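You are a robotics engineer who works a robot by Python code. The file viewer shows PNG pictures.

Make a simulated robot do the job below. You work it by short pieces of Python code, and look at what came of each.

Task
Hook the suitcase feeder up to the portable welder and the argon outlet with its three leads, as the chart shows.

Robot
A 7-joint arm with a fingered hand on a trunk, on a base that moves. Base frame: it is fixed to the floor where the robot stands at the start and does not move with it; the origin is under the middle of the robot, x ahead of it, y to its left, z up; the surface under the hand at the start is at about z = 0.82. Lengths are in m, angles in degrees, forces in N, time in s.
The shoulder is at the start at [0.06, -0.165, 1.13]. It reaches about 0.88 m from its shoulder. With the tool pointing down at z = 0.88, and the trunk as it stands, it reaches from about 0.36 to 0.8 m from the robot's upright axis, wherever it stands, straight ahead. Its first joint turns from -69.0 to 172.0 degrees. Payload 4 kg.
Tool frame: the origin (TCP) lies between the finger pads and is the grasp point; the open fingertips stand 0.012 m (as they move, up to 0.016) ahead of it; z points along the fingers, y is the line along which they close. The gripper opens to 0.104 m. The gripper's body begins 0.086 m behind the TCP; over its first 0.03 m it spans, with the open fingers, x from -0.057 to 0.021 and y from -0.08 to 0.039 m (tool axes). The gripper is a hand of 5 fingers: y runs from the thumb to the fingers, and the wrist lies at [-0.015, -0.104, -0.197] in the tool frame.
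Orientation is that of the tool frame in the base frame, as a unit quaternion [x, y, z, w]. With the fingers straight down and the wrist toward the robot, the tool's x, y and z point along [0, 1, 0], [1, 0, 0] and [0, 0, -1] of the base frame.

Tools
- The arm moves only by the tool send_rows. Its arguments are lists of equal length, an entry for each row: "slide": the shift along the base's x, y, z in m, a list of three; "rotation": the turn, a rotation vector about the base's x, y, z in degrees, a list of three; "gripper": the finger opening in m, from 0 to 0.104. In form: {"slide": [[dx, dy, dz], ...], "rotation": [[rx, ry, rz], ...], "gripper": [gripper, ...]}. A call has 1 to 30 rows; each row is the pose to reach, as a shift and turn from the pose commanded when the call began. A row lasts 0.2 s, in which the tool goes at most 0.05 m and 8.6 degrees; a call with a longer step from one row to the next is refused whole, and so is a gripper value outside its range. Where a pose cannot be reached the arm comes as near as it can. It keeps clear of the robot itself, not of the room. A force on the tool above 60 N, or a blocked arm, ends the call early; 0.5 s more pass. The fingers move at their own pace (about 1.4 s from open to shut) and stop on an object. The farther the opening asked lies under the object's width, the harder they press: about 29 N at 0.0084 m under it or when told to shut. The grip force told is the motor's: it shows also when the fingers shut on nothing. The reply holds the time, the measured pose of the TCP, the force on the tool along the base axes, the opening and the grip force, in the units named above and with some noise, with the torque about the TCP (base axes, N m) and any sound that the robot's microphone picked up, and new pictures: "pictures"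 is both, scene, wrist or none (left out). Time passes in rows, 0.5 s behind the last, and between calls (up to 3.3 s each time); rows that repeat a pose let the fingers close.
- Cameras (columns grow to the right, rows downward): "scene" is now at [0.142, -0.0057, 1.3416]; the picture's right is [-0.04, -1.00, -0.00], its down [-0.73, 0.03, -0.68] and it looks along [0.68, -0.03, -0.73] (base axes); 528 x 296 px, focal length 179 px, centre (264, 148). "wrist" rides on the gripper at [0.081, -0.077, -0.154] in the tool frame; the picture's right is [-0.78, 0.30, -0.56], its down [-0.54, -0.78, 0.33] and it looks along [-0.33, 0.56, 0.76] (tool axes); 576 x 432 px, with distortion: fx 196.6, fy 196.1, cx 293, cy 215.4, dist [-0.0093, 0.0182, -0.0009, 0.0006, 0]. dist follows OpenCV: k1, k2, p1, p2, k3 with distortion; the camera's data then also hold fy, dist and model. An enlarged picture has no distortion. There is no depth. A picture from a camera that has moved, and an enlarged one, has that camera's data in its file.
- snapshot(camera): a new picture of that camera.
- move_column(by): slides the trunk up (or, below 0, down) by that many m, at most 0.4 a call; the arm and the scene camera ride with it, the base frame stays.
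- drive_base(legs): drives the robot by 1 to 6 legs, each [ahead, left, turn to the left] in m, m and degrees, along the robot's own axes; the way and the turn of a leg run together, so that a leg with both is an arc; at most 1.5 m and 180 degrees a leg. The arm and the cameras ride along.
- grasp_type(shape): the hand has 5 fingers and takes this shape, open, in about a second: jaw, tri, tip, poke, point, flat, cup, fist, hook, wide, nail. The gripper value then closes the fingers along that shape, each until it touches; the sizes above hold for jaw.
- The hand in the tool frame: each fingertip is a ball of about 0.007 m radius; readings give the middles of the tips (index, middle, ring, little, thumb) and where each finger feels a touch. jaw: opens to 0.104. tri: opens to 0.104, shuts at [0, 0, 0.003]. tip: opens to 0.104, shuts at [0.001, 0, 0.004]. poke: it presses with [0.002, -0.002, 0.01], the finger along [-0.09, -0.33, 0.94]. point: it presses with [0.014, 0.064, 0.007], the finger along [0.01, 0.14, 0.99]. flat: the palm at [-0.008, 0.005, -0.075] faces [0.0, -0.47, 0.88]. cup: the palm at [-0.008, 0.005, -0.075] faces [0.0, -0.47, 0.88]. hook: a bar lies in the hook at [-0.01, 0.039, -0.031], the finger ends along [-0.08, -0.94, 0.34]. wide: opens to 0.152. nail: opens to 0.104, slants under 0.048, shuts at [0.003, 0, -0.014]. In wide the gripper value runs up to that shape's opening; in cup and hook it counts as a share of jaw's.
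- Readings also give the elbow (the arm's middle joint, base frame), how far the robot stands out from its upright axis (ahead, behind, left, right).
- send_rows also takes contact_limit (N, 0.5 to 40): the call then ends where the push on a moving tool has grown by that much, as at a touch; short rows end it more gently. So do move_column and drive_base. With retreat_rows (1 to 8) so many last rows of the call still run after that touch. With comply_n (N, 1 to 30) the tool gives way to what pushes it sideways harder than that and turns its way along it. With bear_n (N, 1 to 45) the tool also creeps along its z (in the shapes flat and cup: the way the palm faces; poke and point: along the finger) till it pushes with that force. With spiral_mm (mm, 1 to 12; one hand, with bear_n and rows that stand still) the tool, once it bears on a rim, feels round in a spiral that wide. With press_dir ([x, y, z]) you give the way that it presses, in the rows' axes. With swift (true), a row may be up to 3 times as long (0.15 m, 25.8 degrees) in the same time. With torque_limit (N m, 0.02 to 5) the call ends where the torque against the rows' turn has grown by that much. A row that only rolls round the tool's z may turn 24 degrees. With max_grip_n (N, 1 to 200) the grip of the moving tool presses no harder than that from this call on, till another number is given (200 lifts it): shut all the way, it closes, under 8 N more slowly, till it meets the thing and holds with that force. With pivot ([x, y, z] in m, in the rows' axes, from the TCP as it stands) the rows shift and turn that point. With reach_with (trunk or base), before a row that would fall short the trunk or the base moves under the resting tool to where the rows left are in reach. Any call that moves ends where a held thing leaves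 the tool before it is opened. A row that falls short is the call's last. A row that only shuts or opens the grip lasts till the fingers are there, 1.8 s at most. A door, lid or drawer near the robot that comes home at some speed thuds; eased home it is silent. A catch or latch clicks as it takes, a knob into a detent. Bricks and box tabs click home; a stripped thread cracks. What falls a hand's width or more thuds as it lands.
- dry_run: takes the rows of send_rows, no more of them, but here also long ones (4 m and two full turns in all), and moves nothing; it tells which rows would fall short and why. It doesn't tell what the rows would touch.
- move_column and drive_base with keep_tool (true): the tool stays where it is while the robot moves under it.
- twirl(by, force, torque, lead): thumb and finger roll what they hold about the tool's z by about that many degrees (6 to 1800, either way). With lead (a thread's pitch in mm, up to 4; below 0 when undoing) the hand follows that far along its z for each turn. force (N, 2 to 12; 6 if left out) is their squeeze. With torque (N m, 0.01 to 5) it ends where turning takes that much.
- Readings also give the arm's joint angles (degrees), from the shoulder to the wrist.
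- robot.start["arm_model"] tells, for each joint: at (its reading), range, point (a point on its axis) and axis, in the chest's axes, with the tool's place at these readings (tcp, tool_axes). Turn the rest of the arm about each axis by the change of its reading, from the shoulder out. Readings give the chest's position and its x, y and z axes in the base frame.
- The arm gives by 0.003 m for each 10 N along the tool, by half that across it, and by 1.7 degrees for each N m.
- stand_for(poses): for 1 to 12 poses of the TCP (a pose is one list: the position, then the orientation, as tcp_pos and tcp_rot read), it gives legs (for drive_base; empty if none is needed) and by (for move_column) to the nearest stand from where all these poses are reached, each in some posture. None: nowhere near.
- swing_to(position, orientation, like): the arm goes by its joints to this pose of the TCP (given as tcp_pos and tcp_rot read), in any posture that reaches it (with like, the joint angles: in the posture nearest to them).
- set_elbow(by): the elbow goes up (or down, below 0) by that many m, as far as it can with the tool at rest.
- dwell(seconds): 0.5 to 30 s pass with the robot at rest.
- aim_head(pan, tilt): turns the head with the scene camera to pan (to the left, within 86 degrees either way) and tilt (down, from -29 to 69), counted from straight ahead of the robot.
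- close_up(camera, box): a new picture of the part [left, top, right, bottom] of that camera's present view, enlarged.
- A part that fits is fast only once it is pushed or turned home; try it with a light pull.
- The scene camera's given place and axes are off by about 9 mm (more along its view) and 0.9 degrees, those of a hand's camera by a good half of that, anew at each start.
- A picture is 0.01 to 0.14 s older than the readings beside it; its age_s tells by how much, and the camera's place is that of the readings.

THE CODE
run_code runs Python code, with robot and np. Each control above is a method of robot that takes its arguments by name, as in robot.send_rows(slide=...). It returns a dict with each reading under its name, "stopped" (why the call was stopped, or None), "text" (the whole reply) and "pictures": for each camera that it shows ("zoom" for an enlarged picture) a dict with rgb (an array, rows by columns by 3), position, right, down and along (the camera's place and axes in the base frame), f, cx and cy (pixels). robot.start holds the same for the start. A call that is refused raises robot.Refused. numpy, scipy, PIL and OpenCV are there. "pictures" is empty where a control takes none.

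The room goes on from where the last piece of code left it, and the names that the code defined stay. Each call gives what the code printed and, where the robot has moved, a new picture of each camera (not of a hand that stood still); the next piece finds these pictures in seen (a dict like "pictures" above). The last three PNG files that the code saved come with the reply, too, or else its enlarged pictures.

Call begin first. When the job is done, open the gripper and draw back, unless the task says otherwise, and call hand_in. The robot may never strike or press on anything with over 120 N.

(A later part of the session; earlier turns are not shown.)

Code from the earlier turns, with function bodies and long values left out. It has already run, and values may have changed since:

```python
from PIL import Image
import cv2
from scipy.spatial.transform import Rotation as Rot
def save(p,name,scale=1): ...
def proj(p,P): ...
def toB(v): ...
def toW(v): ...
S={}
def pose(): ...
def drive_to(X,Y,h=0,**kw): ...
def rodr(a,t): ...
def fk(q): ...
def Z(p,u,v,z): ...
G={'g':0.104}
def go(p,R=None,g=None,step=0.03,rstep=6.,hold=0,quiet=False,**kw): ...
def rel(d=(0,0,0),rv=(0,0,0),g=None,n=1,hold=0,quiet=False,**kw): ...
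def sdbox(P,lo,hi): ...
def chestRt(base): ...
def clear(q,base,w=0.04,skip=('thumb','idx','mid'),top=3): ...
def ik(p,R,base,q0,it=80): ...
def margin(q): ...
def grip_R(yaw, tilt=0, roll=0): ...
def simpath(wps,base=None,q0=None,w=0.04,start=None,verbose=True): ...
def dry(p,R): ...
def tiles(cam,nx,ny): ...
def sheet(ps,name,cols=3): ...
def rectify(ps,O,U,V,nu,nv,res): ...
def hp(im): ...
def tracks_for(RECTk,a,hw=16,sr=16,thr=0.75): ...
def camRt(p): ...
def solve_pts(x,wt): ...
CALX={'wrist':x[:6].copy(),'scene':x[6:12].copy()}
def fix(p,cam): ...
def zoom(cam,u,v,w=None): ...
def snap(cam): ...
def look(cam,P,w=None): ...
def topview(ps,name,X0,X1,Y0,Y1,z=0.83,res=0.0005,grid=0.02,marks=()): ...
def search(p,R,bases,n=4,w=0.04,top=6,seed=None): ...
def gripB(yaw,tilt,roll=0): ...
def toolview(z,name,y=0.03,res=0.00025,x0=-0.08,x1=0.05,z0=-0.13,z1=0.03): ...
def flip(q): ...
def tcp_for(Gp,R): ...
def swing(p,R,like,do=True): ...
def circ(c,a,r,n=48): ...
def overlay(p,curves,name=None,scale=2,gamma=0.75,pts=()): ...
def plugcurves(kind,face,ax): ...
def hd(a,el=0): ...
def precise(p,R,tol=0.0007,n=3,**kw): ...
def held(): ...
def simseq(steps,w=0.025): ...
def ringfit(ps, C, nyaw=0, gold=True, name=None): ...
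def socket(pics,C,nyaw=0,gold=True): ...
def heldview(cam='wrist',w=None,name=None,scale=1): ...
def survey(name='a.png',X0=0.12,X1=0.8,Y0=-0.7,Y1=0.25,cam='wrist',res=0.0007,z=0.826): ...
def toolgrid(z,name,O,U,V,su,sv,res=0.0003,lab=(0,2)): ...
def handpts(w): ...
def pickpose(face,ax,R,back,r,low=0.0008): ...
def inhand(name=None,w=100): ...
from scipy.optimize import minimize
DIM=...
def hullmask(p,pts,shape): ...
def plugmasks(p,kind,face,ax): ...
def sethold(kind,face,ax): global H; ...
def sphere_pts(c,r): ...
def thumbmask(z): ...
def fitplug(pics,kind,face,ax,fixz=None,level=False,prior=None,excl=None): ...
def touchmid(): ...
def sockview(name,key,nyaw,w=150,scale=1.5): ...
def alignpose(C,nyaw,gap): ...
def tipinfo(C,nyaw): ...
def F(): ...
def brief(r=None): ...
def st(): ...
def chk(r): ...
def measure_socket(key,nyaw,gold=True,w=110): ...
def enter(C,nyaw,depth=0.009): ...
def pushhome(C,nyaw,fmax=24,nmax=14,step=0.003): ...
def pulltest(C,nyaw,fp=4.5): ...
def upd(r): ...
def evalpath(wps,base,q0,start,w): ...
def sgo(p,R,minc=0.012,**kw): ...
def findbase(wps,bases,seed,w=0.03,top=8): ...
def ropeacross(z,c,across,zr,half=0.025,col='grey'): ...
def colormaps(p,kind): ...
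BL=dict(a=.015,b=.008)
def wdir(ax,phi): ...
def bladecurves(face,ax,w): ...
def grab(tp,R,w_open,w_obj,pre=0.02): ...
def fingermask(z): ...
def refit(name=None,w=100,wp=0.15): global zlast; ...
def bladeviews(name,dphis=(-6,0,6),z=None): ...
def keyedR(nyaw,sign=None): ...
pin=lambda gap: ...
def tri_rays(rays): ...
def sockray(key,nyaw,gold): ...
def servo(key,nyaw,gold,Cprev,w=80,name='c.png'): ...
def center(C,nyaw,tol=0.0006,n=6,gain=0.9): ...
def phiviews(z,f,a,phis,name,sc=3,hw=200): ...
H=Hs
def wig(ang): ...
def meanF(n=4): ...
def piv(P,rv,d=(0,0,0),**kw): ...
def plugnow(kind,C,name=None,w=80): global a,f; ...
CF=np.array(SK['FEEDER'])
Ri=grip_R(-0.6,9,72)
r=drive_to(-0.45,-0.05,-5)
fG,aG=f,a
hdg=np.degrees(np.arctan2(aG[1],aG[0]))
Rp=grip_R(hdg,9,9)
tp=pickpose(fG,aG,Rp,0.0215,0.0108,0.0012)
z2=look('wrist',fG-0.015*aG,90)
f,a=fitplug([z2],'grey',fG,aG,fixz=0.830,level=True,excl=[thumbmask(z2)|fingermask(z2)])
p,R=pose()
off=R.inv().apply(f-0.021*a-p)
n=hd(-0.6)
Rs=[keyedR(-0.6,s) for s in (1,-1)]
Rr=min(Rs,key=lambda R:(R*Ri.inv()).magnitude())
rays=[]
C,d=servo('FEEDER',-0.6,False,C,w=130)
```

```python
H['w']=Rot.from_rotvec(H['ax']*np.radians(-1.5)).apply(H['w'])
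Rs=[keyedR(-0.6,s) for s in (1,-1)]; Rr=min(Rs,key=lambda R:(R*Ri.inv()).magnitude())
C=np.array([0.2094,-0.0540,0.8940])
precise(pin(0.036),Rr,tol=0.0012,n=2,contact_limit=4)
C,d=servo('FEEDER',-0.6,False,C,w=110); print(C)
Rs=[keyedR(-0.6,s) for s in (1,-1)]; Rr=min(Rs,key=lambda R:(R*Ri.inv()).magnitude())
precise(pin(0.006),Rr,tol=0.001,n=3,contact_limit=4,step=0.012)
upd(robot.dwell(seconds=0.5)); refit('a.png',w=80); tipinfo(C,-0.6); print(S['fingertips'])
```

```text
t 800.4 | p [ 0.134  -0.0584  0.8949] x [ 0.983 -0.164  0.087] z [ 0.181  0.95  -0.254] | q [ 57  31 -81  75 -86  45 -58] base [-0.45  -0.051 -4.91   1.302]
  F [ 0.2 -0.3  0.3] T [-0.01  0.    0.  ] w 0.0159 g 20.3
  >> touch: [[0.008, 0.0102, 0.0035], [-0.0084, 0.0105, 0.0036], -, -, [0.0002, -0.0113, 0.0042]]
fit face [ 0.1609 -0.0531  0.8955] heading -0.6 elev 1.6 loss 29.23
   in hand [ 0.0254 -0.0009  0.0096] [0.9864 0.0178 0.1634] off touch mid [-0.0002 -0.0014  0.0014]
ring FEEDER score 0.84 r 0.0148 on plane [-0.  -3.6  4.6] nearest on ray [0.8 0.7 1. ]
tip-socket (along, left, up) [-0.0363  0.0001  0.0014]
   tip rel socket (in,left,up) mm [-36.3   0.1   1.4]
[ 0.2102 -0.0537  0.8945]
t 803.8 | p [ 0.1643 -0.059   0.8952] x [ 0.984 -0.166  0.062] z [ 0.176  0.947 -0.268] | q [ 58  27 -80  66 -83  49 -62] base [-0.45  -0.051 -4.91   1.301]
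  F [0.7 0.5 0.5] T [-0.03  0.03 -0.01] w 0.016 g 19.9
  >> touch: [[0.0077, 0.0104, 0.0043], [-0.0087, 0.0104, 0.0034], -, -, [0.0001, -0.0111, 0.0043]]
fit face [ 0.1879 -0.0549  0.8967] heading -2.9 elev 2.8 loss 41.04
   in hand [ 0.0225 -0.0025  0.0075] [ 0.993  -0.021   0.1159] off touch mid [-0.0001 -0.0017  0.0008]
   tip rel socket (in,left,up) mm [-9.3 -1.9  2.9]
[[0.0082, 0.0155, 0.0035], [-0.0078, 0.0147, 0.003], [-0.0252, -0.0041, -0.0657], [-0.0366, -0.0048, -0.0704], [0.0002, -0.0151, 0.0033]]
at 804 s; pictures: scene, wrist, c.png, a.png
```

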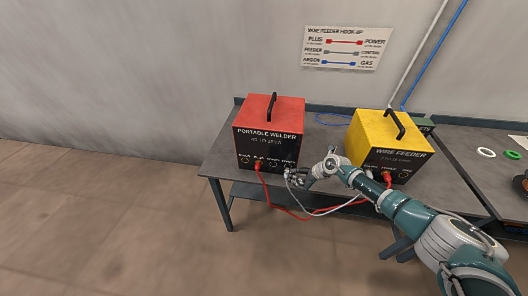

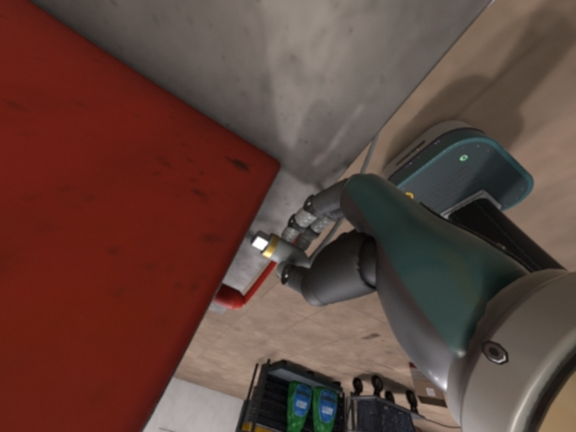

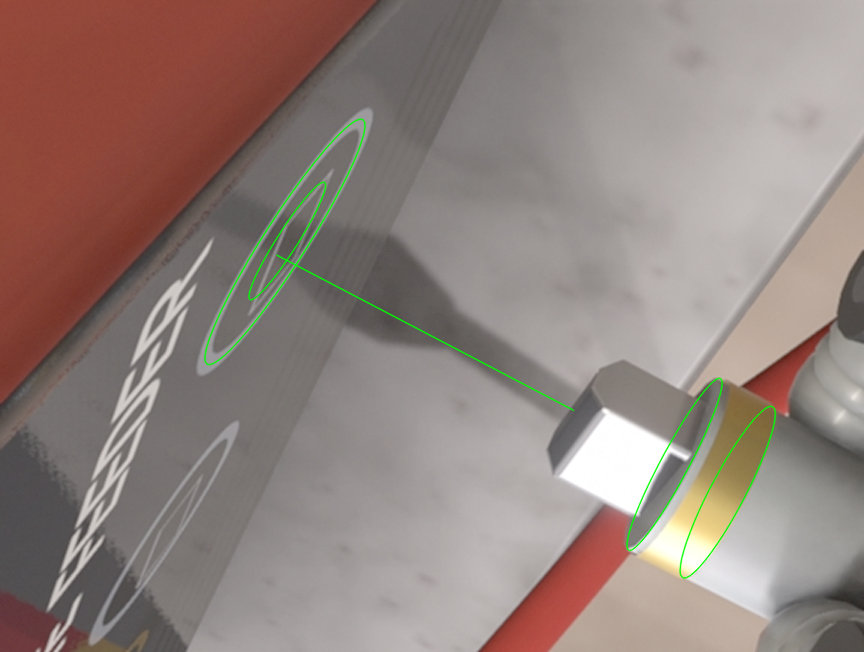

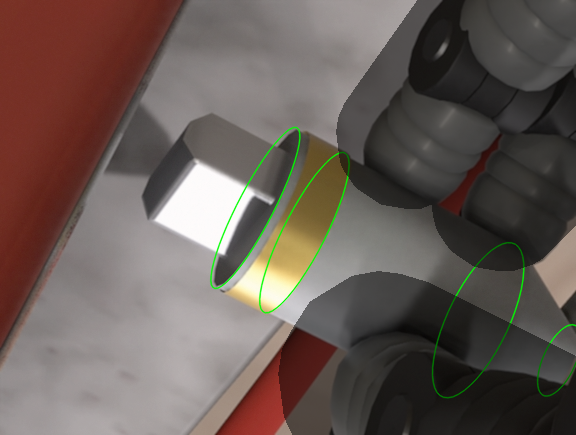

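```python
def camintool(w,r=None):
    r=r or S; Rt=Rot.from_quat(r['tcp_rot']); Rc=np.array([w['right'],w['down'],w['along']]).T
    return Rt.inv().apply(w['position']-np.array(r['tcp_pos'])).round(4),(Rt.inv()*Rot.from_matrix(Rc)).as_rotvec(degrees=True).round(2)
print(camintool(robot.snapshot(camera='wrist')['pictures']['wrist']),S['tcp_pos'],S['tcp_rot'])
for i in range(3):
    r=robot.send_rows(slide=[[0,0,0]],rotation=[[0,0,0]],gripper=[G['g']],pictures='wrist'); upd(r); print(camintool(r['pictures']['wrist']),r['tcp_pos'],r['tcp_rot'],r['pictures']['wrist']['position'])
print(CALX)
```

```text
(array([ 0.0795, -0.0779, -0.1544]), array([-38.62,  38.36, 143.62])) [0.1746, 0.0057, 0.895] [0.79, 0.101, -0.039, -0.604]
(array([ 0.0795, -0.0778, -0.1545]), array([-38.62,  38.36, 143.62])) [0.1746, 0.0058, 0.895] [0.79, 0.101, -0.039, -0.604] [ 0.2718 -0.1044  1.016 ]
(array([ 0.0796, -0.0777, -0.1545]), array([-38.63,  38.35, 143.62])) [0.1745, 0.0058, 0.8951] [0.79, 0.101, -0.039, -0.604] [ 0.2718 -0.1044  1.016 ]
(array([ 0.0796, -0.0777, -0.1544]), array([-38.62,  38.35, 143.62])) [0.1745, 0.0058, 0.8951] [0.79, 0.101, -0.039, -0.604] [ 0.2718 -0.1043  1.016 ]
{'wrist': array([-0.0004, -0.0022, -0.0019,  0.0009,  0.0007,  0.0088]), 'scene': array([ 0.0094,  0.0038,  0.002 , -0.0018,  0.0046, -0.0014])}
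at 805 s; pictures: scene, wrist
```

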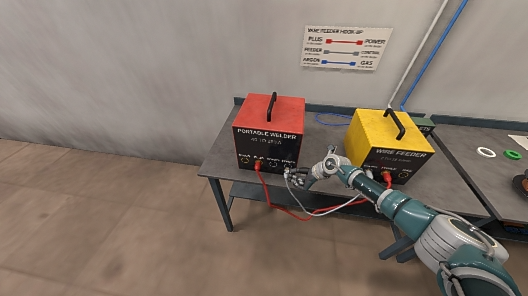

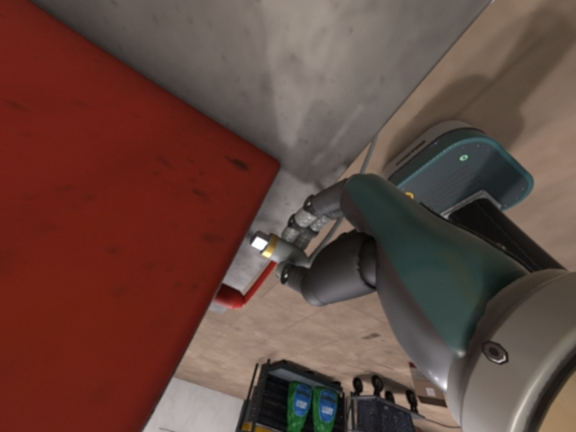

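```python
ims=[]
for w in (80,110,130,96):
    ims.append(refit(None,w=w)); print(w,zlast['position'],zlast['f'],zlast['cx'],zlast['cy']); tipinfo(C,-0.6)
sheet(ims,'a.png',2)
```

```text
fit face [ 0.1899 -0.0567  0.8995] heading -9.3 elev 5.2 loss 50.94
   in hand [ 0.025  -0.0045  0.0054] [ 0.9995 -0.0312 -0.0014] off touch mid [-0.0001 -0.0032  0.0015]
80 [ 0.2672 -0.1003  1.0096] 1413.3 427.0 -10.6
   tip rel socket (in,left,up) mm [-7.5 -5.1  6.2]
fit face [ 0.1899 -0.0569  0.8994] heading -8.5 elev 5.8 loss 38.99
   in hand [ 0.0251 -0.0044  0.0052] [ 0.9989 -0.0453  0.0087] off touch mid [-0.0001 -0.0027  0.0011]
110 [ 0.2672 -0.1003  1.0096] 1027.6 401.3 49.6
   tip rel socket (in,left,up) mm [-7.4 -5.1  6.3]
fit face [ 0.19   -0.057   0.8994] heading -8.4 elev 6.8 loss 33.51
   in hand [ 0.0252 -0.0044  0.0051] [ 0.9981 -0.0615  0.0047] off touch mid [-0.0001 -0.0023  0.001 ]
130 [ 0.2672 -0.1003  1.0096] 869.3 383.3 77.0
   tip rel socket (in,left,up) mm [-7.3 -5.2  6.5]
fit face [ 0.19   -0.0572  0.8997] heading -8.6 elev 6.2 loss 42.30
   in hand [ 0.0252 -0.0046  0.0049] [ 0.9987 -0.0505  0.0058] off touch mid [-0.0001 -0.0028  0.0008]
96 [ 0.2672 -0.1003  1.0096] 1177.7 417.2 28.9
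   tip rel socket (in,left,up) mm [-7.4 -5.4  6.6]
at 805 s; pictures: a.png
```

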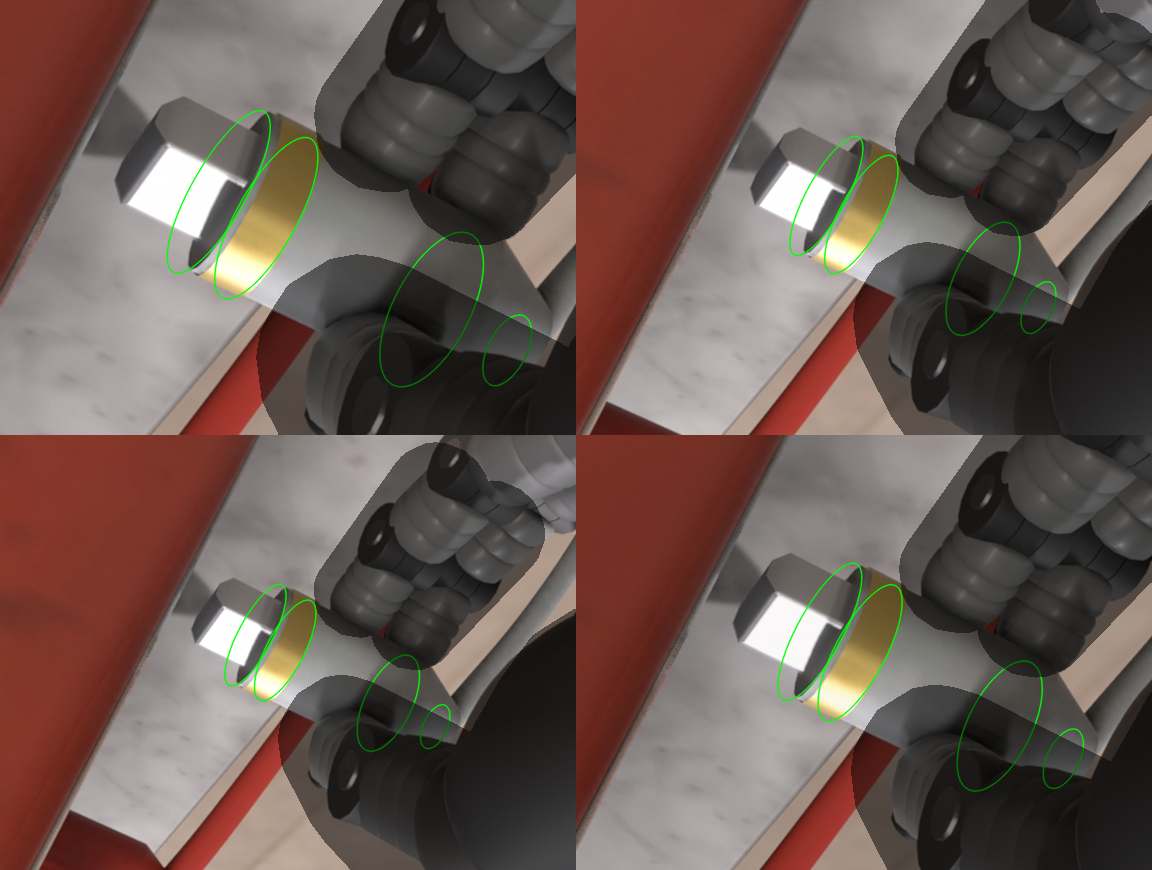

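```python
from scipy.ndimage import map_coordinates, gaussian_filter
def edge_samples(z,kind,f,a,w=None):
    # visible edge points (bench) with their tangents
    D=DIM[kind]; cam=toB(z['position']); P=[];Tn=[]
    e1=np.cross(a,cam-f); e1/=np.linalg.norm(e1); e2=np.cross(e1,a)   # e2 points to the camera
    th=np.radians(np.linspace(-80,80,25))
    def ring(s,r,sgn=1):
        for t in th:
            P.append(f-s*a+r*(sgn*np.cos(t)*e2+np.sin(t)*e1)); Tn.append(-sgn*np.sin(t)*e2+np.cos(t)*e1)
    ring(EG[kind][0],D['Rg']); ring(EG[kind][1],D['Rg'])
    if (cam-f)@a>0: ring(0,D['R'])
    for s in np.linspace(0.001,EG[kind][1]+0.002,6):
        for sg in(1,-1): P.append(f-s*a+sg*D['Rg']*e1+e2*D['Rg']**2/0.18); Tn.append(a)
    for s in np.linspace(0.008,0.014,4): P.append(f-s*a+D['R']*(e1 if (pose()[1].apply([0,1,0])@e1)<0 else -e1)); Tn.append(a)
    if kind=='grey':
        t=np.cross(a,w); cs=[s1*w*BL['a']/2+s2*t*BL['b']/2 for s1 in(1,-1) for s2 in(1,-1)]
        cs=sorted(cs,key=lambda c:c@e1); inner=max(cs[1:3],key=lambda c:c@e2)
        for c in (cs[0],cs[-1],inner):
            for s in np.linspace(0.003,0.0105,10): P.append(f+s*a+c*0.97); Tn.append(a)
    else:
        for sg in (1,-1):
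            for s in np.linspace(0.003,D['Lp']-0.003,12): P.append(f+s*a+sg*D['rp']*e1); Tn.append(a)
    return np.array(P),np.array(Tn)
EG={'grey':(0.001,0.006),'blue':(0.001,0.006)}
def edgefit(z,kind,f,a,w=None,prior=None):
    im=(z['rgb'].astype(np.float32)/255)**0.6; x=np.zeros(6); e1=np.cross(a,[0,0,1.]); e1/=np.linalg.norm(e1); e2=np.cross(a,e1)
    def unp(x):
        Q=Rot.from_rotvec(np.radians(2*x[3]*e1+2*x[4]*e2+2*x[5]*a)); return f+x[:3]*.001,Q.apply(a),(Q.apply(w) if w is not None else None)
    sc=z['f']/1400
    for sig,st_ in ((8,1.5),(4,.8),(2,.4)):
        gx=[gaussian_filter(im[...,c],sig*sc,order=(0,1))*sig for c in range(3)]; gy=[gaussian_filter(im[...,c],sig*sc,order=(1,0))*sig for c in range(3)]
        def loss(x):
            ff,aa,ww=unp(x); P,Tn=edge_samples(z,kind,ff,aa,ww); uv=proj(z,toW(P)); t=proj(z,toW(P+Tn*1e-4))-uv; t/=np.linalg.norm(t,axis=1,keepdims=True)+1e-9
            co=[uv[:,1],uv[:,0]]; g=np.sqrt(sum((map_coordinates(gx[c],co,order=1)*-t[:,1]+map_coordinates(gy[c],co,order=1)*t[:,0])**2 for c in range(3)))
            return -100*np.sqrt(g+1e-4).mean()+(prior(ff,aa) if prior else 0)+2e-3*(x@x)
        s=minimize(loss,x,method='Nelder-Mead',options=dict(initial_simplex=np.vstack([x,x+np.eye(6)*st_]),xatol=.05,fatol=.005,maxfev=350)); x=s.x
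    return (*unp(x),s.fun)
def refit2(name=None,w=80,wp=0.15):
    global zlast
    upd(robot.send_rows(slide=[[0,0,0]],rotation=[[0,0,0]],gripper=[G['g']]))
    f,a=held(); p,R=pose(); ww=R.apply(H['w']) if 'w' in H else None
    z=zlast=look('wrist',f-0.004*a,w); m=p+R.apply(touchmid())
    f,a,ww,L=edgefit(z,H['kind'],f,a,ww,prior=lambda f,a: wp*(np.linalg.norm(np.cross(m-f,a))/.001)**2)
    sethold(H['kind'],f,a)
    if ww is not None: H['w']=R.inv().apply(ww)
    print('edgefit %.1f'%L,'face',f,'heading %.1f elev %.1f'%(np.degrees(np.arctan2(a[1],a[0])),np.degrees(np.arcsin(a[2]))),'wide elev %.1f'%(np.degrees(np.arcsin(ww[2])) if ww is not None else 0),'in hand',H['face'],H['ax'],'off mid',R.inv().apply((f-m)-((f-m)@a)*a))
    P,_=edge_samples(z,H['kind'],f,a,ww); im=cv2.resize((255*(z['rgb']/255.)**0.7).astype(np.uint8),None,fx=1.5,fy=1.5,interpolation=cv2.INTER_CUBIC)
    for u,v in proj(z,toW(P)): cv2.circle(im,(int((u+.5)*1.5),int((v+.5)*1.5)),1,(0,255,0),-1)
    if name: Image.fromarray(im).save(name)
    return im
H['face']=np.array([0.0225,-0.0015,0.008]); H['ax']=np.array([0.988,0.0,0.15]); H['ax']/=np.linalg.norm(H['ax']); H['w']-=H['ax']*(H['w']@H['ax']); H['w']/=np.linalg.norm(H['w'])
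refit2('a.png'); tipinfo(C,-0.6); refit2('b.png',w=70); tipinfo(C,-0.6)
```

```text
edgefit -29.0 face [ 0.1879 -0.0542  0.8964] heading -1.3 elev 1.5 wide elev -0.7 in hand [ 0.0224 -0.0023  0.0083] [ 0.9889 -0.0073  0.1482] off mid [-0.0001 -0.0018  0.0008]
   tip rel socket (in,left,up) mm [-9.3 -0.8  2.3]
edgefit -27.0 face [ 0.1878 -0.0543  0.8963] heading -1.4 elev 1.7 wide elev -0.5 in hand [ 0.0223 -0.0022  0.0082] [ 0.9891 -0.01    0.1469] off mid [-0.0001 -0.0017  0.0009]
   tip rel socket (in,left,up) mm [-9.4 -1.   2.2]
at 806 s; pictures: scene, wrist, a.png, b.png
```

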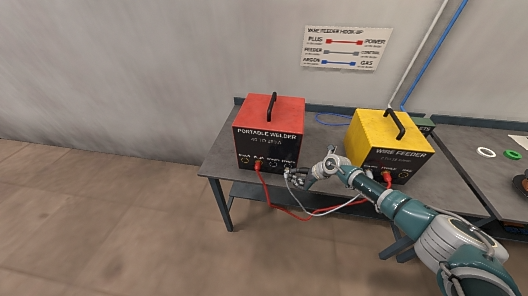

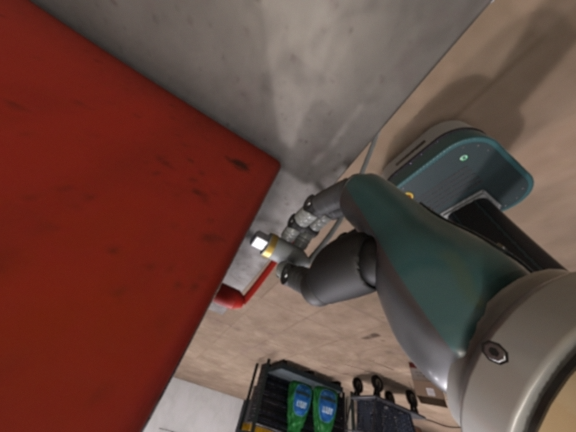

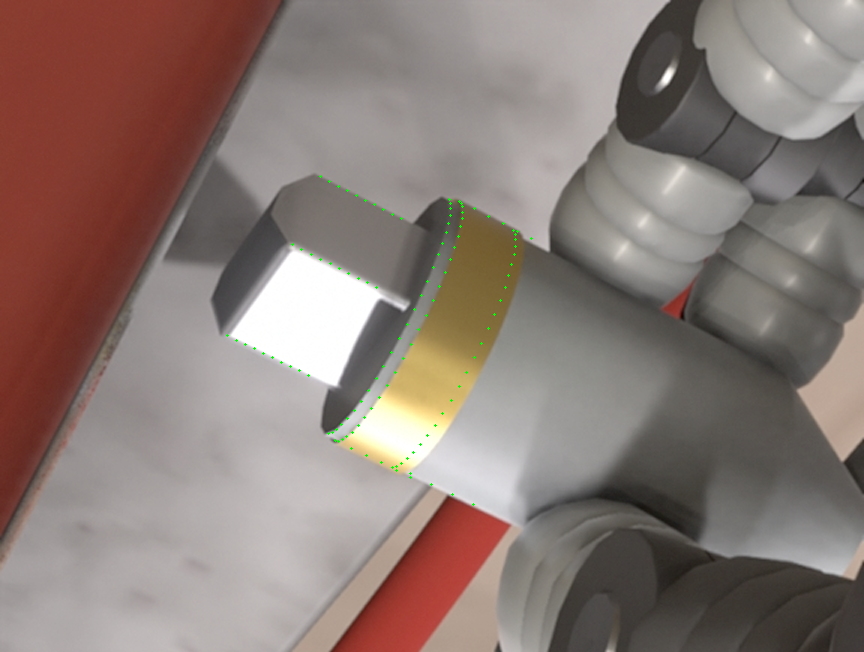

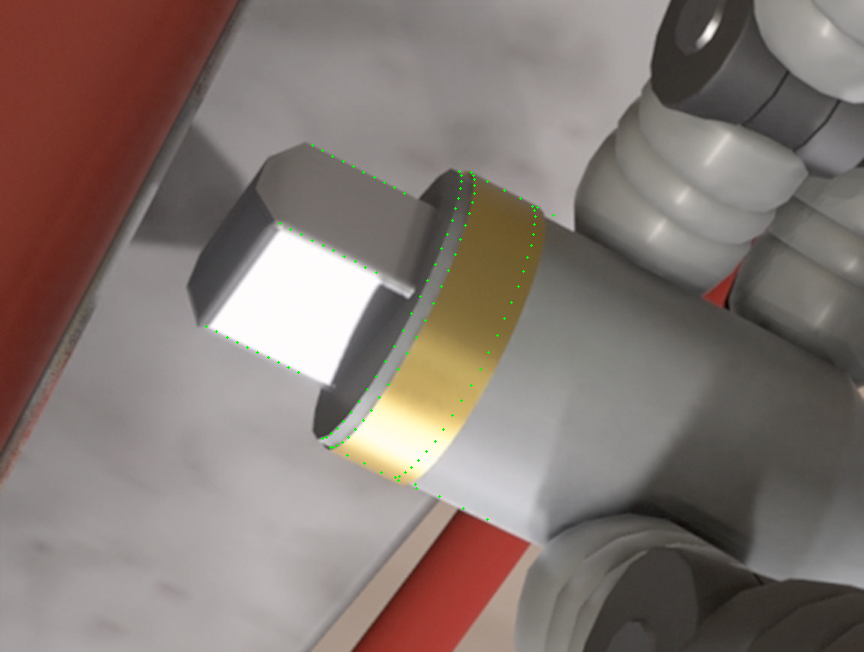

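```python
EG={'grey':(0.0012,0.007),'blue':(0.0012,0.007)}
H['face']=H['face']+np.array([-0.0003,0.0004,0.0008])
rel(n*0.003,g=0.004,hold=1,quiet=True)
center(C,-0.6,tol=0.0007,gain=0.7,n=5); st()
d=tipinfo(C,-0.6)
r=rel(n*(0.006-d[0]),n=12,hold=2,contact_limit=3.5,quiet=True); st(); tipinfo(C,-0.6)
z=look('wrist',C-0.012*n,80); save(z,'a.png'); z=look('scene',C-0.012*n,40); save(z,'b.png')
```

```text
tip rel socket (in,left,up) mm [-7.2  0.2  0.9]
   tip rel socket (in,left,up) mm [-7.3 -0.1  0.4]
    807.7 [ 0.1667 -0.0587  0.8939] F [ 0.2  0.  -0.5] T [ 0.   -0.02  0.03] w 0.0165 g 20.8 [[0.0076, 0.0105, 0.0042], [-0.0078, 0.0109, 0.0045], None, None, [0.0013, -0.0099, 0.0031]] None [(0.027, 'welder', 'idx')]
   tip rel socket (in,left,up) mm [-7.3 -0.1  0.4]
t 809.6 | p [ 0.1718 -0.0583  0.8925] x [ 0.984 -0.167  0.06 ] z [ 0.178  0.947 -0.268] | q [ 59  25 -79  63 -82  50 -64] base [-0.45  -0.051 -4.91   1.301]
  F [ 0.4  0.1 -0.8] T [ 0.   -0.02  0.04] w 0.016 g 29.0
  >> touch: [[0.0081, 0.012, 0.0044], [-0.0117, 0.0106, 0.0029], -, -, [-0.0009, -0.0099, 0.0032]]
  >> stopped in row 7: the force on the tool changed by as much as was asked; the commanded pose now lies on the row's line, as far along as the tool got
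    809.6 [ 0.1718 -0.0583  0.8925] F [ 0.4  0.1 -0.8] T [ 0.   -0.02  0.04] w 0.016 g 29.0 [[0.0081, 0.012, 0.0044], [-0.0117, 0.0106, 0.0029], None, None, [-0.0009, -0.0099, 0.0032]] stopped in row 7: the force on the tool changed by as much as was asked; the commanded pose now lies on the row's line, as far along as the tool got [(0.021, 'welder', 'idx')]
   tip rel socket (in,left,up) mm [-2.2  0.4 -1. ]
at 810 s; pictures: scene, wrist, a.png, b.png
```

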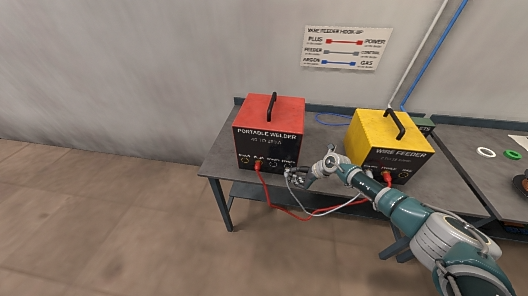

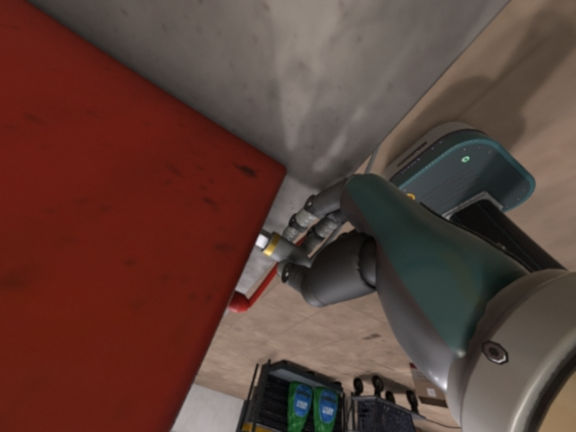

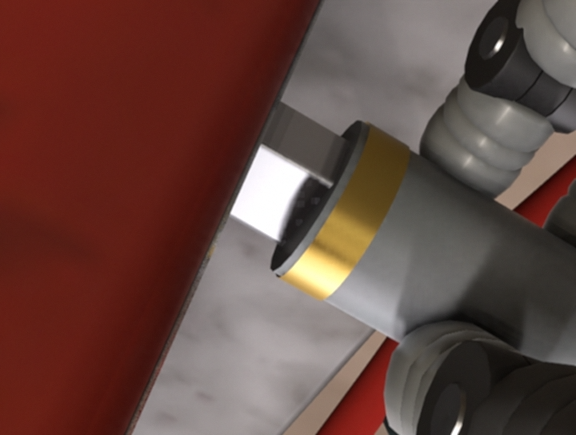

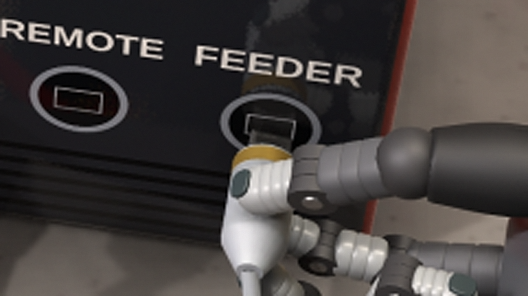

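```python
refit2('a.png'); tipinfo(C,-0.6); print(S['fingertips'],S['touch'])
z=look('scene',C-0.005*n,24); im=cv2.resize((255*(z['rgb']/255.)**0.55).astype(np.uint8),None,fx=2,fy=2,interpolation=cv2.INTER_CUBIC); Image.fromarray(im).save('b.png')
```

```text
edgefit -30.8 face [ 0.1976 -0.0553  0.8929] heading -2.0 elev 3.6 wide elev -2.8 in hand [ 0.0247 -0.0011  0.0075] [ 0.9908 -0.0395  0.1292] off mid [-0.0001 -0.0009  0.0007]
   tip rel socket (in,left,up) mm [ 0.4 -2.  -0.8]
[[0.0085, 0.0153, 0.0046], [-0.0096, 0.0139, 0.0033], [-0.0252, -0.0041, -0.0657], [-0.0366, -0.0048, -0.0704], [-0.0002, -0.0144, 0.0025]] [[0.0076, 0.0112, 0.0038], [-0.0085, 0.012, 0.0045], None, None, [0.0007, -0.01, 0.0031]]
at 810 s; pictures: scene, wrist, a.png, b.png
```

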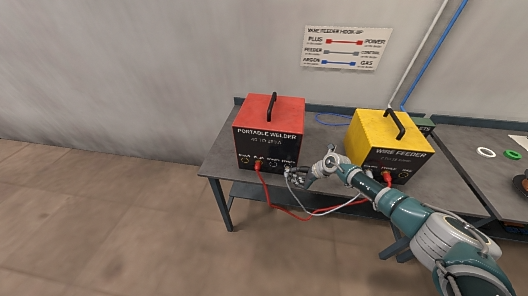

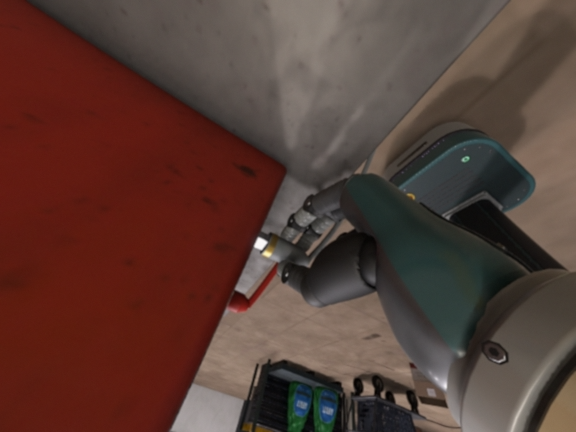

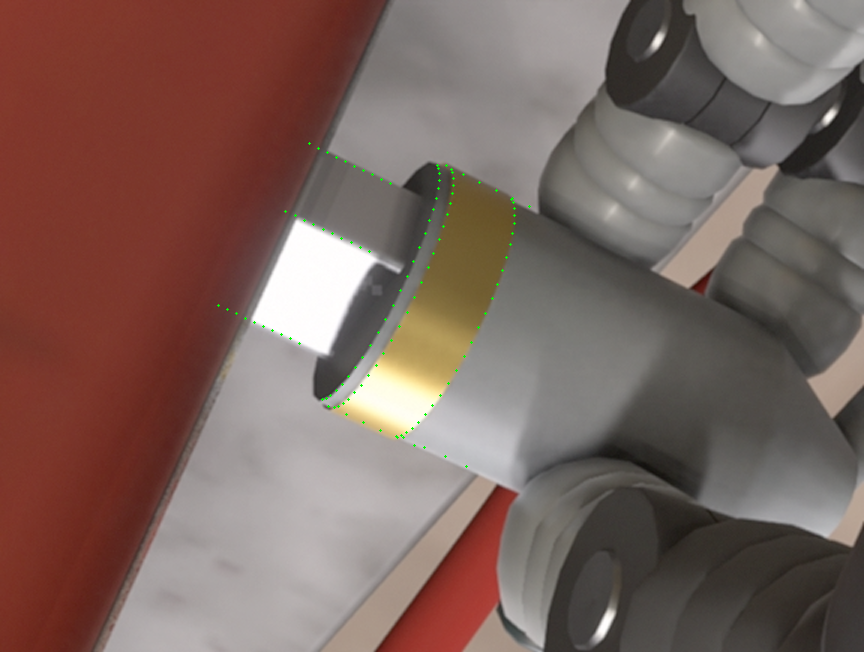

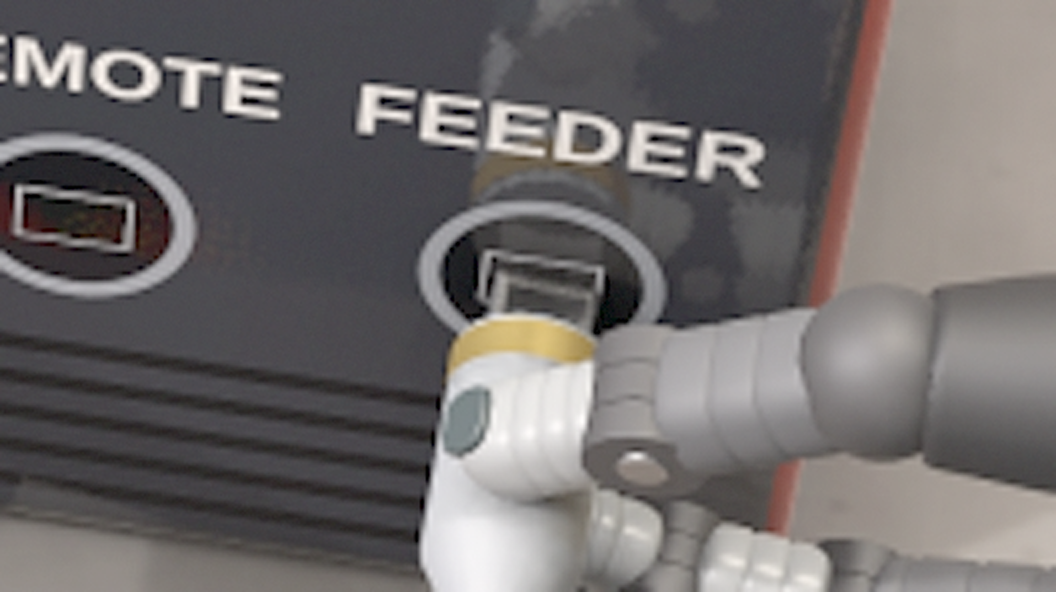

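```python
Rs=[keyedR(-0.6,s) for s in (1,-1)]; R2=min(Rs,key=lambda R:(R*Ri.inv()).magnitude()); rv=(R2*pose()[1].inv()).as_rotvec(degrees=True); print(rv)
f,a=held(); tip=f+0.013*a
piv(tip,rv,[0,0.0008,0],n=3,hold=2,quiet=True); st(); tipinfo(C,-0.6)
for i in range(4):
    fz=F(); lat=fz-n*(fz@n)-[0,0,-0.4]; corr=np.clip(lat*0.0003,-.001,.001)*(np.abs(lat)>1.3)
    r=rel(n*0.002+corr,n=2,hold=2,quiet=True); st(); tipinfo(C,-0.6)
    if F()@n<-5: break
refit2('a.png'); tipinfo(C,-0.6)
z=look('scene',C-0.005*n,24); im=cv2.resize((255*(z['rgb']/255.)**0.55).astype(np.uint8),None,fx=2,fy=2,interpolation=cv2.INTER_CUBIC); Image.fromarray(im).save('b.png')
```

```text
[-2.7108  3.7051  1.3485]
    811.2 [ 0.1722 -0.0599  0.8954] F [-0.5 -0.1 -0.3] T [-0.03 -0.01  0.01] w 0.0161 g 19.9 [[0.0073, 0.0102, 0.0037], [-0.0084, 0.0125, 0.004], None, None, [-0.0003, -0.0099, 0.0028]] None [(0.022, 'welder', 'idx')]
   tip rel socket (in,left,up) mm [ 0.6 -2.2 -0.2]
    812.1 [ 0.1729 -0.0616  0.8972] F [-0.6  0.3 -0.5] T [-0.03  0.03 -0.01] w 0.0161 g 20.6 [[0.0088, 0.0098, 0.004], [-0.0092, 0.0127, 0.0044], None, None, [0.0003, -0.0102, 0.0028]] None [(0.021, 'welder', 'idx')]
   tip rel socket (in,left,up) mm [ 1.3 -3.8  1.5]
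    813.4 [ 0.1744 -0.0611  0.8967] F [-1.9 -0.5 -1.2] T [-0.01  0.03  0.01] w 0.0155 g 27.9 [[0.0069, 0.0097, 0.0038], [-0.0086, 0.0109, 0.0036], None, None, [-0.0008, -0.0095, 0.0024]] None [(0.019, 'welder', 'idx')]
   tip rel socket (in,left,up) mm [ 2.8 -3.4  1.1]
    814.3 [ 0.1774 -0.0605  0.8962] F [-3.8 -0.5 -0.2] T [-0.03 -0.01  0.04] w 0.0163 g 29.0 [[0.0079, 0.01, 0.0036], [-0.0114, 0.0113, 0.0044], None, None, [-0.0023, -0.0101, 0.0029]] None [(0.018, 'welder', 'idx')]
   tip rel socket (in,left,up) mm [ 5.8 -2.6  0.5]
    815.6 [ 0.1775 -0.0597  0.8969] F [-4.9 -0.5 -0.8] T [-0.05 -0.01  0.01] w 0.0158 g 29.1 [[0.0071, 0.0102, 0.0042], [-0.0115, 0.0098, 0.0034], None, None, [-0.0006, -0.01, 0.0033]] None [(0.016, 'welder', 'idx')]
   tip rel socket (in,left,up) mm [ 5.8 -2.   1.2]
edgefit -16.7 face [ 0.199  -0.0502  0.8954] heading 16.5 elev -2.2 wide elev -5.8 in hand [ 0.02   -0.0023  0.0123] [ 0.9099 -0.0903  0.405 ] off mid [ 0.0002  0.0003 -0.0003]
   tip rel socket (in,left,up) mm [1.2 7.2 0.4]
at 816 s; pictures: scene, wrist, a.png, b.png
```

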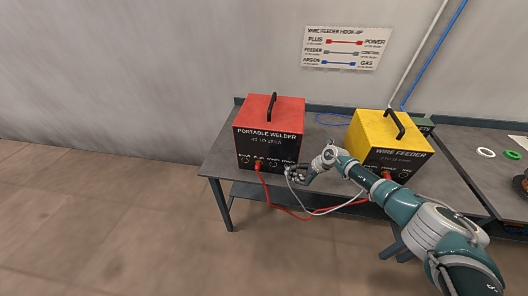

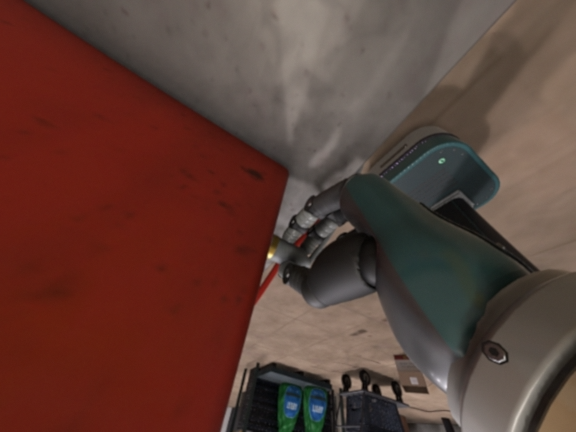

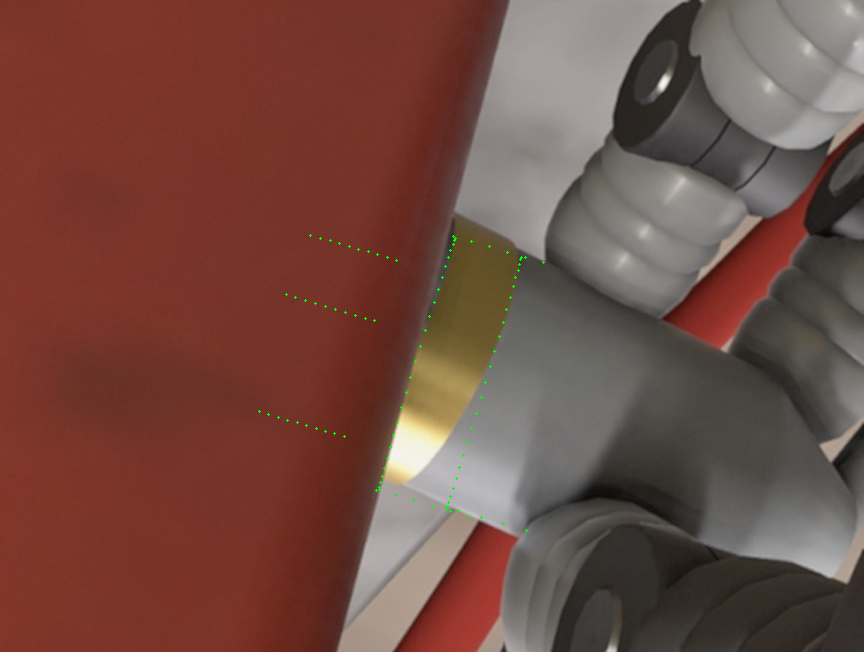

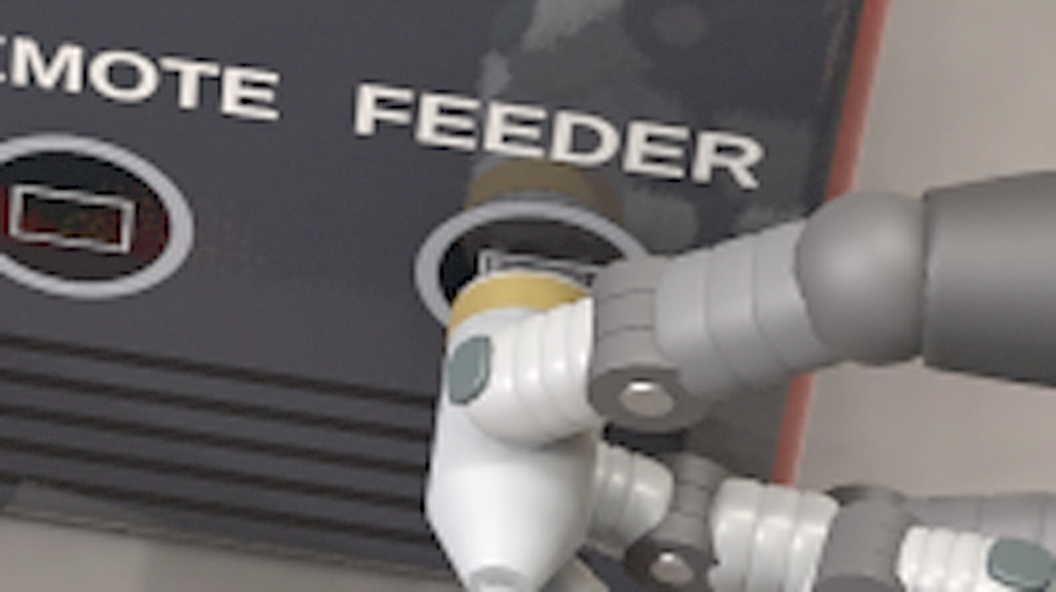

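```python
def rockhome(C,pat,fmax=20,step=0.0025):
    for i,(az,aw) in enumerate(pat):
        R=pose()[1]; tz=R.apply([0,0,1.]); tz-=n*(tz@n); tz/=np.linalg.norm(tz); ty=np.cross(tz,n)
        fz=F(); lat=fz-n*(fz@n)-[0,0,-0.4]; corr=np.clip(lat*0.0002,-.0008,.0008)*(np.abs(lat)>2)
        s=step if fz@n>-fmax+3 else 0
        r=piv(C,az*tz+aw*ty,n*s+corr,n=2,hold=2,quiet=True); st()
        if 'heard' in r['text']: print('   HEARD',r.get('heard')); return True
        if r['stopped'] or F()@n<-fmax-3: break
    return False
heard=rockhome(C,[(0.5,0),(1,1.5),(1,-3),(-2.5,3),(3,-3),(-3,3),(3,-3),(-3,3),(2,-1.5)])
z=look('scene',C-0.005*n,30); im=cv2.resize((255*(z['rgb']/255.)**0.55).astype(np.uint8),None,fx=2,fy=2,interpolation=cv2.INTER_CUBIC); Image.fromarray(im).save('b.png')
```

```text
816.8 [ 0.1791 -0.0598  0.8977] F [-6.  -0.1 -0.4] T [-0.    0.04 -0.01] w 0.0163 g 28.9 [[0.0055, 0.0097, 0.0039], [-0.0131, 0.0097, 0.0031], None, None, [-0.0019, -0.0103, 0.0033]] None [(0.015, 'welder', 'idx')]
    817.7 [ 0.1807 -0.0596  0.8961] F [-9.3 -0.8 -0.8] T [-0.03  0.03  0.04] w 0.016 g 29.0 [[0.0061, 0.0101, 0.0042], [-0.0126, 0.0112, 0.0029], None, None, [-0.0039, -0.0102, 0.0025]] None [(0.014, 'welder', 'idx')]
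    818.6 [ 0.1814 -0.0601  0.8958] F [-11.7  -1.3  -1.8] T [-0.03  0.08 -0.01] w 0.016 g 28.8 [[0.0061, 0.0108, 0.004], [-0.0134, 0.0116, 0.0032], None, None, [-0.0041, -0.0092, 0.0029]] None [(0.013, 'welder', 'idx')]
    819.5 [ 0.183  -0.0587  0.8958] F [-16.4  -2.7  -1.1] T [-0.04  0.12  0.03] w 0.0161 g 29.0 [[0.0062, 0.0106, 0.0045], [-0.0137, 0.0113, 0.0038], None, None, [-0.0034, -0.0104, 0.0028]] None [(0.013, 'welder', 'idx')]
    820.4 [ 0.1856 -0.0598  0.8956] F [-16.3  -1.7  -1.2] T [-0.07  0.12 -0.01] w 0.0154 g 29.2 [[0.0061, 0.0104, 0.0035], [-0.0083, 0.0119, 0.0033], None, None, [-0.0058, -0.0105, 0.0018]] None [(0.01, 'welder', 'idx')]
    821.3 [ 0.1876 -0.0601  0.8949] F [-15.8  -3.    1.4] T [-0.04  0.14  0.  ] w 0.016 g 29.4 [[0.0069, 0.0087, 0.0042], [-0.0092, 0.0102, 0.0028], None, None, [-0.0064, -0.0102, 0.0021]] None [(0.007, 'welder', 'idx')]
    822.5 [ 0.1921 -0.0602  0.8952] F [-14.8  -2.4   2.7] T [-0.05 -0.05  0.03] w 0.016 g 29.3 [[0.0056, 0.0089, 0.0037], [-0.0116, 0.0105, 0.0039], None, None, [-0.0069, -0.0097, 0.0015]] None [(0.003, 'welder', 'idx')]
   HEARD snap
at 823 s; pictures: scene, wrist, b.png
```

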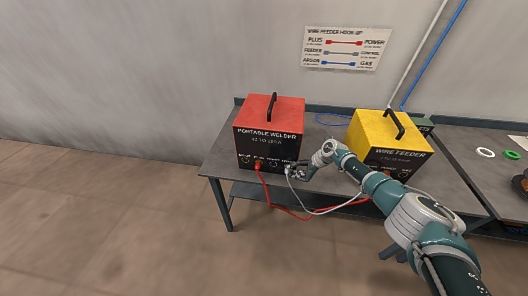

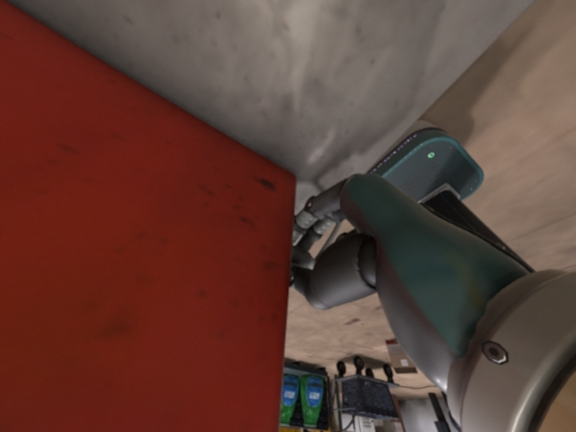

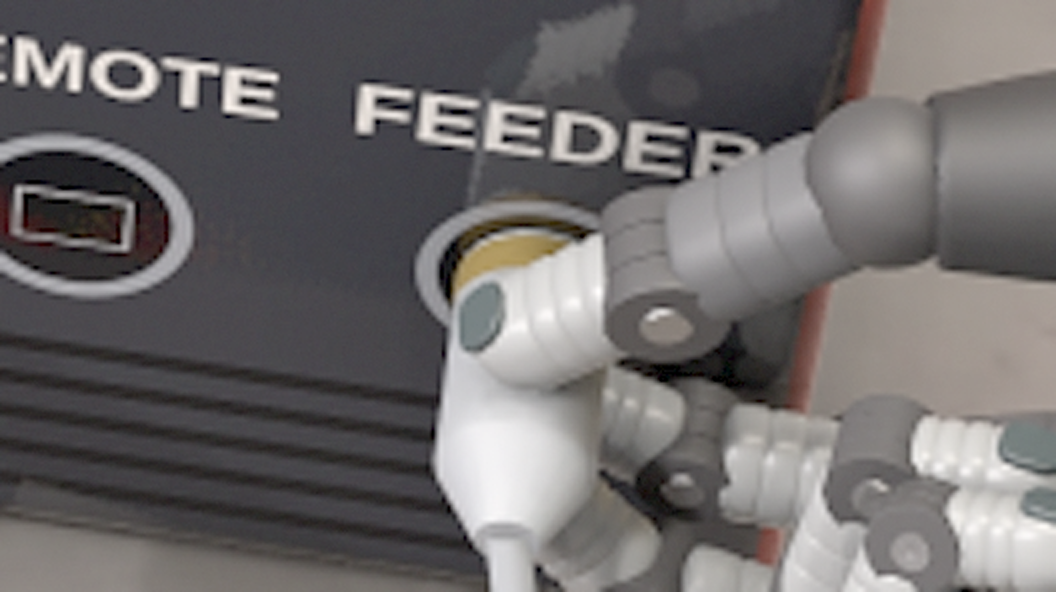

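```python
def pullrelease(fp=3.5):
    for i in range(10):
        r=rel(-n*0.003,n=2,hold=2,quiet=True); print(round(F()@n,1),pose()[0],r.get('heard'))
        if F()@n>fp: break
    for i in range(6):
        r=rel(n*0.003,n=2,hold=2,quiet=True); print(round(F()@n,1),pose()[0],r.get('heard'))
        if F()@n<-3: break
    rel(g=0.04,hold=1,quiet=True); st()
pullrelease()
p,R=pose(); sgo(p-R.apply([0,0,0.032])-n*0.004,R,step=0.008,minc=0.0,contact_limit=4)
p,R=pose(); sgo(p-n*0.028,R,step=0.015,minc=0.003,hold=2); upd(robot.dwell(seconds=0.5))
z=look('wrist',C-0.015*n,80); save(z,'a.png')
```

```text
-9.0 [ 0.1913 -0.061   0.8975] None
-3.7 [ 0.1902 -0.0625  0.8985] None
-0.2 [ 0.1899 -0.0617  0.8991] None
2.1 [ 0.1878 -0.0622  0.8984] None
2.6 [ 0.1843 -0.0625  0.8979] None
2.1 [ 0.1803 -0.0608  0.8977] None
1.3 [ 0.1765 -0.0626  0.8989] None
1.9 [ 0.1726 -0.0624  0.899 ] None
2.0 [ 0.1705 -0.062   0.8977] None
2.9 [ 0.1692 -0.0613  0.8977] None
-2.2 [ 0.1704 -0.0614  0.8978] None
-3.5 [ 0.172  -0.0625  0.8973] None
    836.9 [ 0.17   -0.064   0.8987] F [-0.8 -0.3  0.2] T [-0.02 -0.03 -0.02] w 0.039 g 0.0 None None [(0.025, 'welder', 'thumbb')]
    838.9 [ 0.1662 -0.0917  0.9089] F [ 0.4 -0.5 -0.2] T [ 0.04  0.   -0.02] w 0.039 g 0.1 None None [(0.03, 'welder', 'idx')]
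    840.1 [ 0.1382 -0.0914  0.9078] F [-0.1 -0.2  0.5] T [-0.03 -0.01  0.01] w 0.039 g 0.0 None None [(0.051, 'bench', 'idx2')]
at 841 s; pictures: scene, wrist, a.png
```

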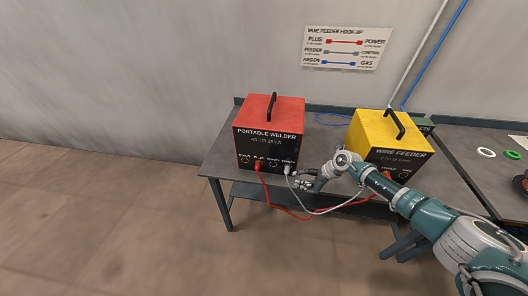

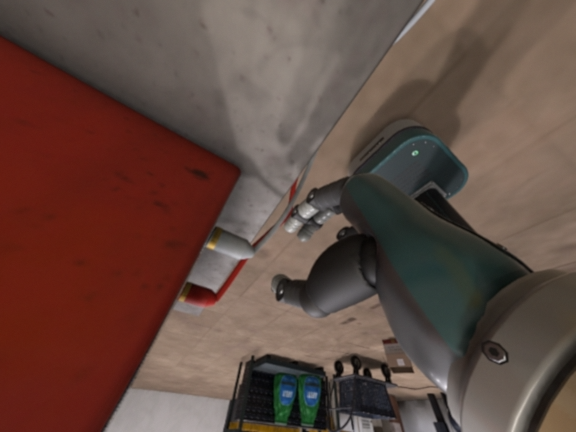

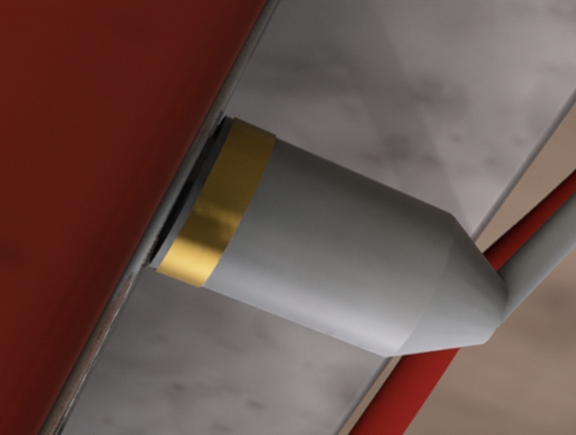

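```python
def big(z,name,s=1.5,gm=0.55):
    im=cv2.resize((255*(z['rgb']/255.)**gm).astype(np.uint8),None,fx=s,fy=s,interpolation=cv2.INTER_CUBIC); Image.fromarray(im).save(name)
z=look('wrist',C-0.004*n,45); big(z,'a.png'); print(toB(z['position']))
p,R=pose(); sgo(p-n*0.012,R,step=0.015,hold=2); upd(robot.dwell(seconds=0.5))
z=look('wrist',C-0.004*n,45); big(z,'b.png'); print(toB(z['position']))
z=look('scene',C-0.005*n,30); big(z,'c.png',2)
```

```text
[ 0.2055 -0.217   1.0215]
    841.3 [ 0.1254 -0.0905  0.9061] F [-0.1  0.1  0. ] T [ 0.02  0.   -0.03] w 0.039 g 0.1 None None [(0.055, 'bench', 'idx2')]
[ 0.1926 -0.216   1.021 ]
at 842 s; pictures: scene, wrist, a.png, b.png, c.png
```

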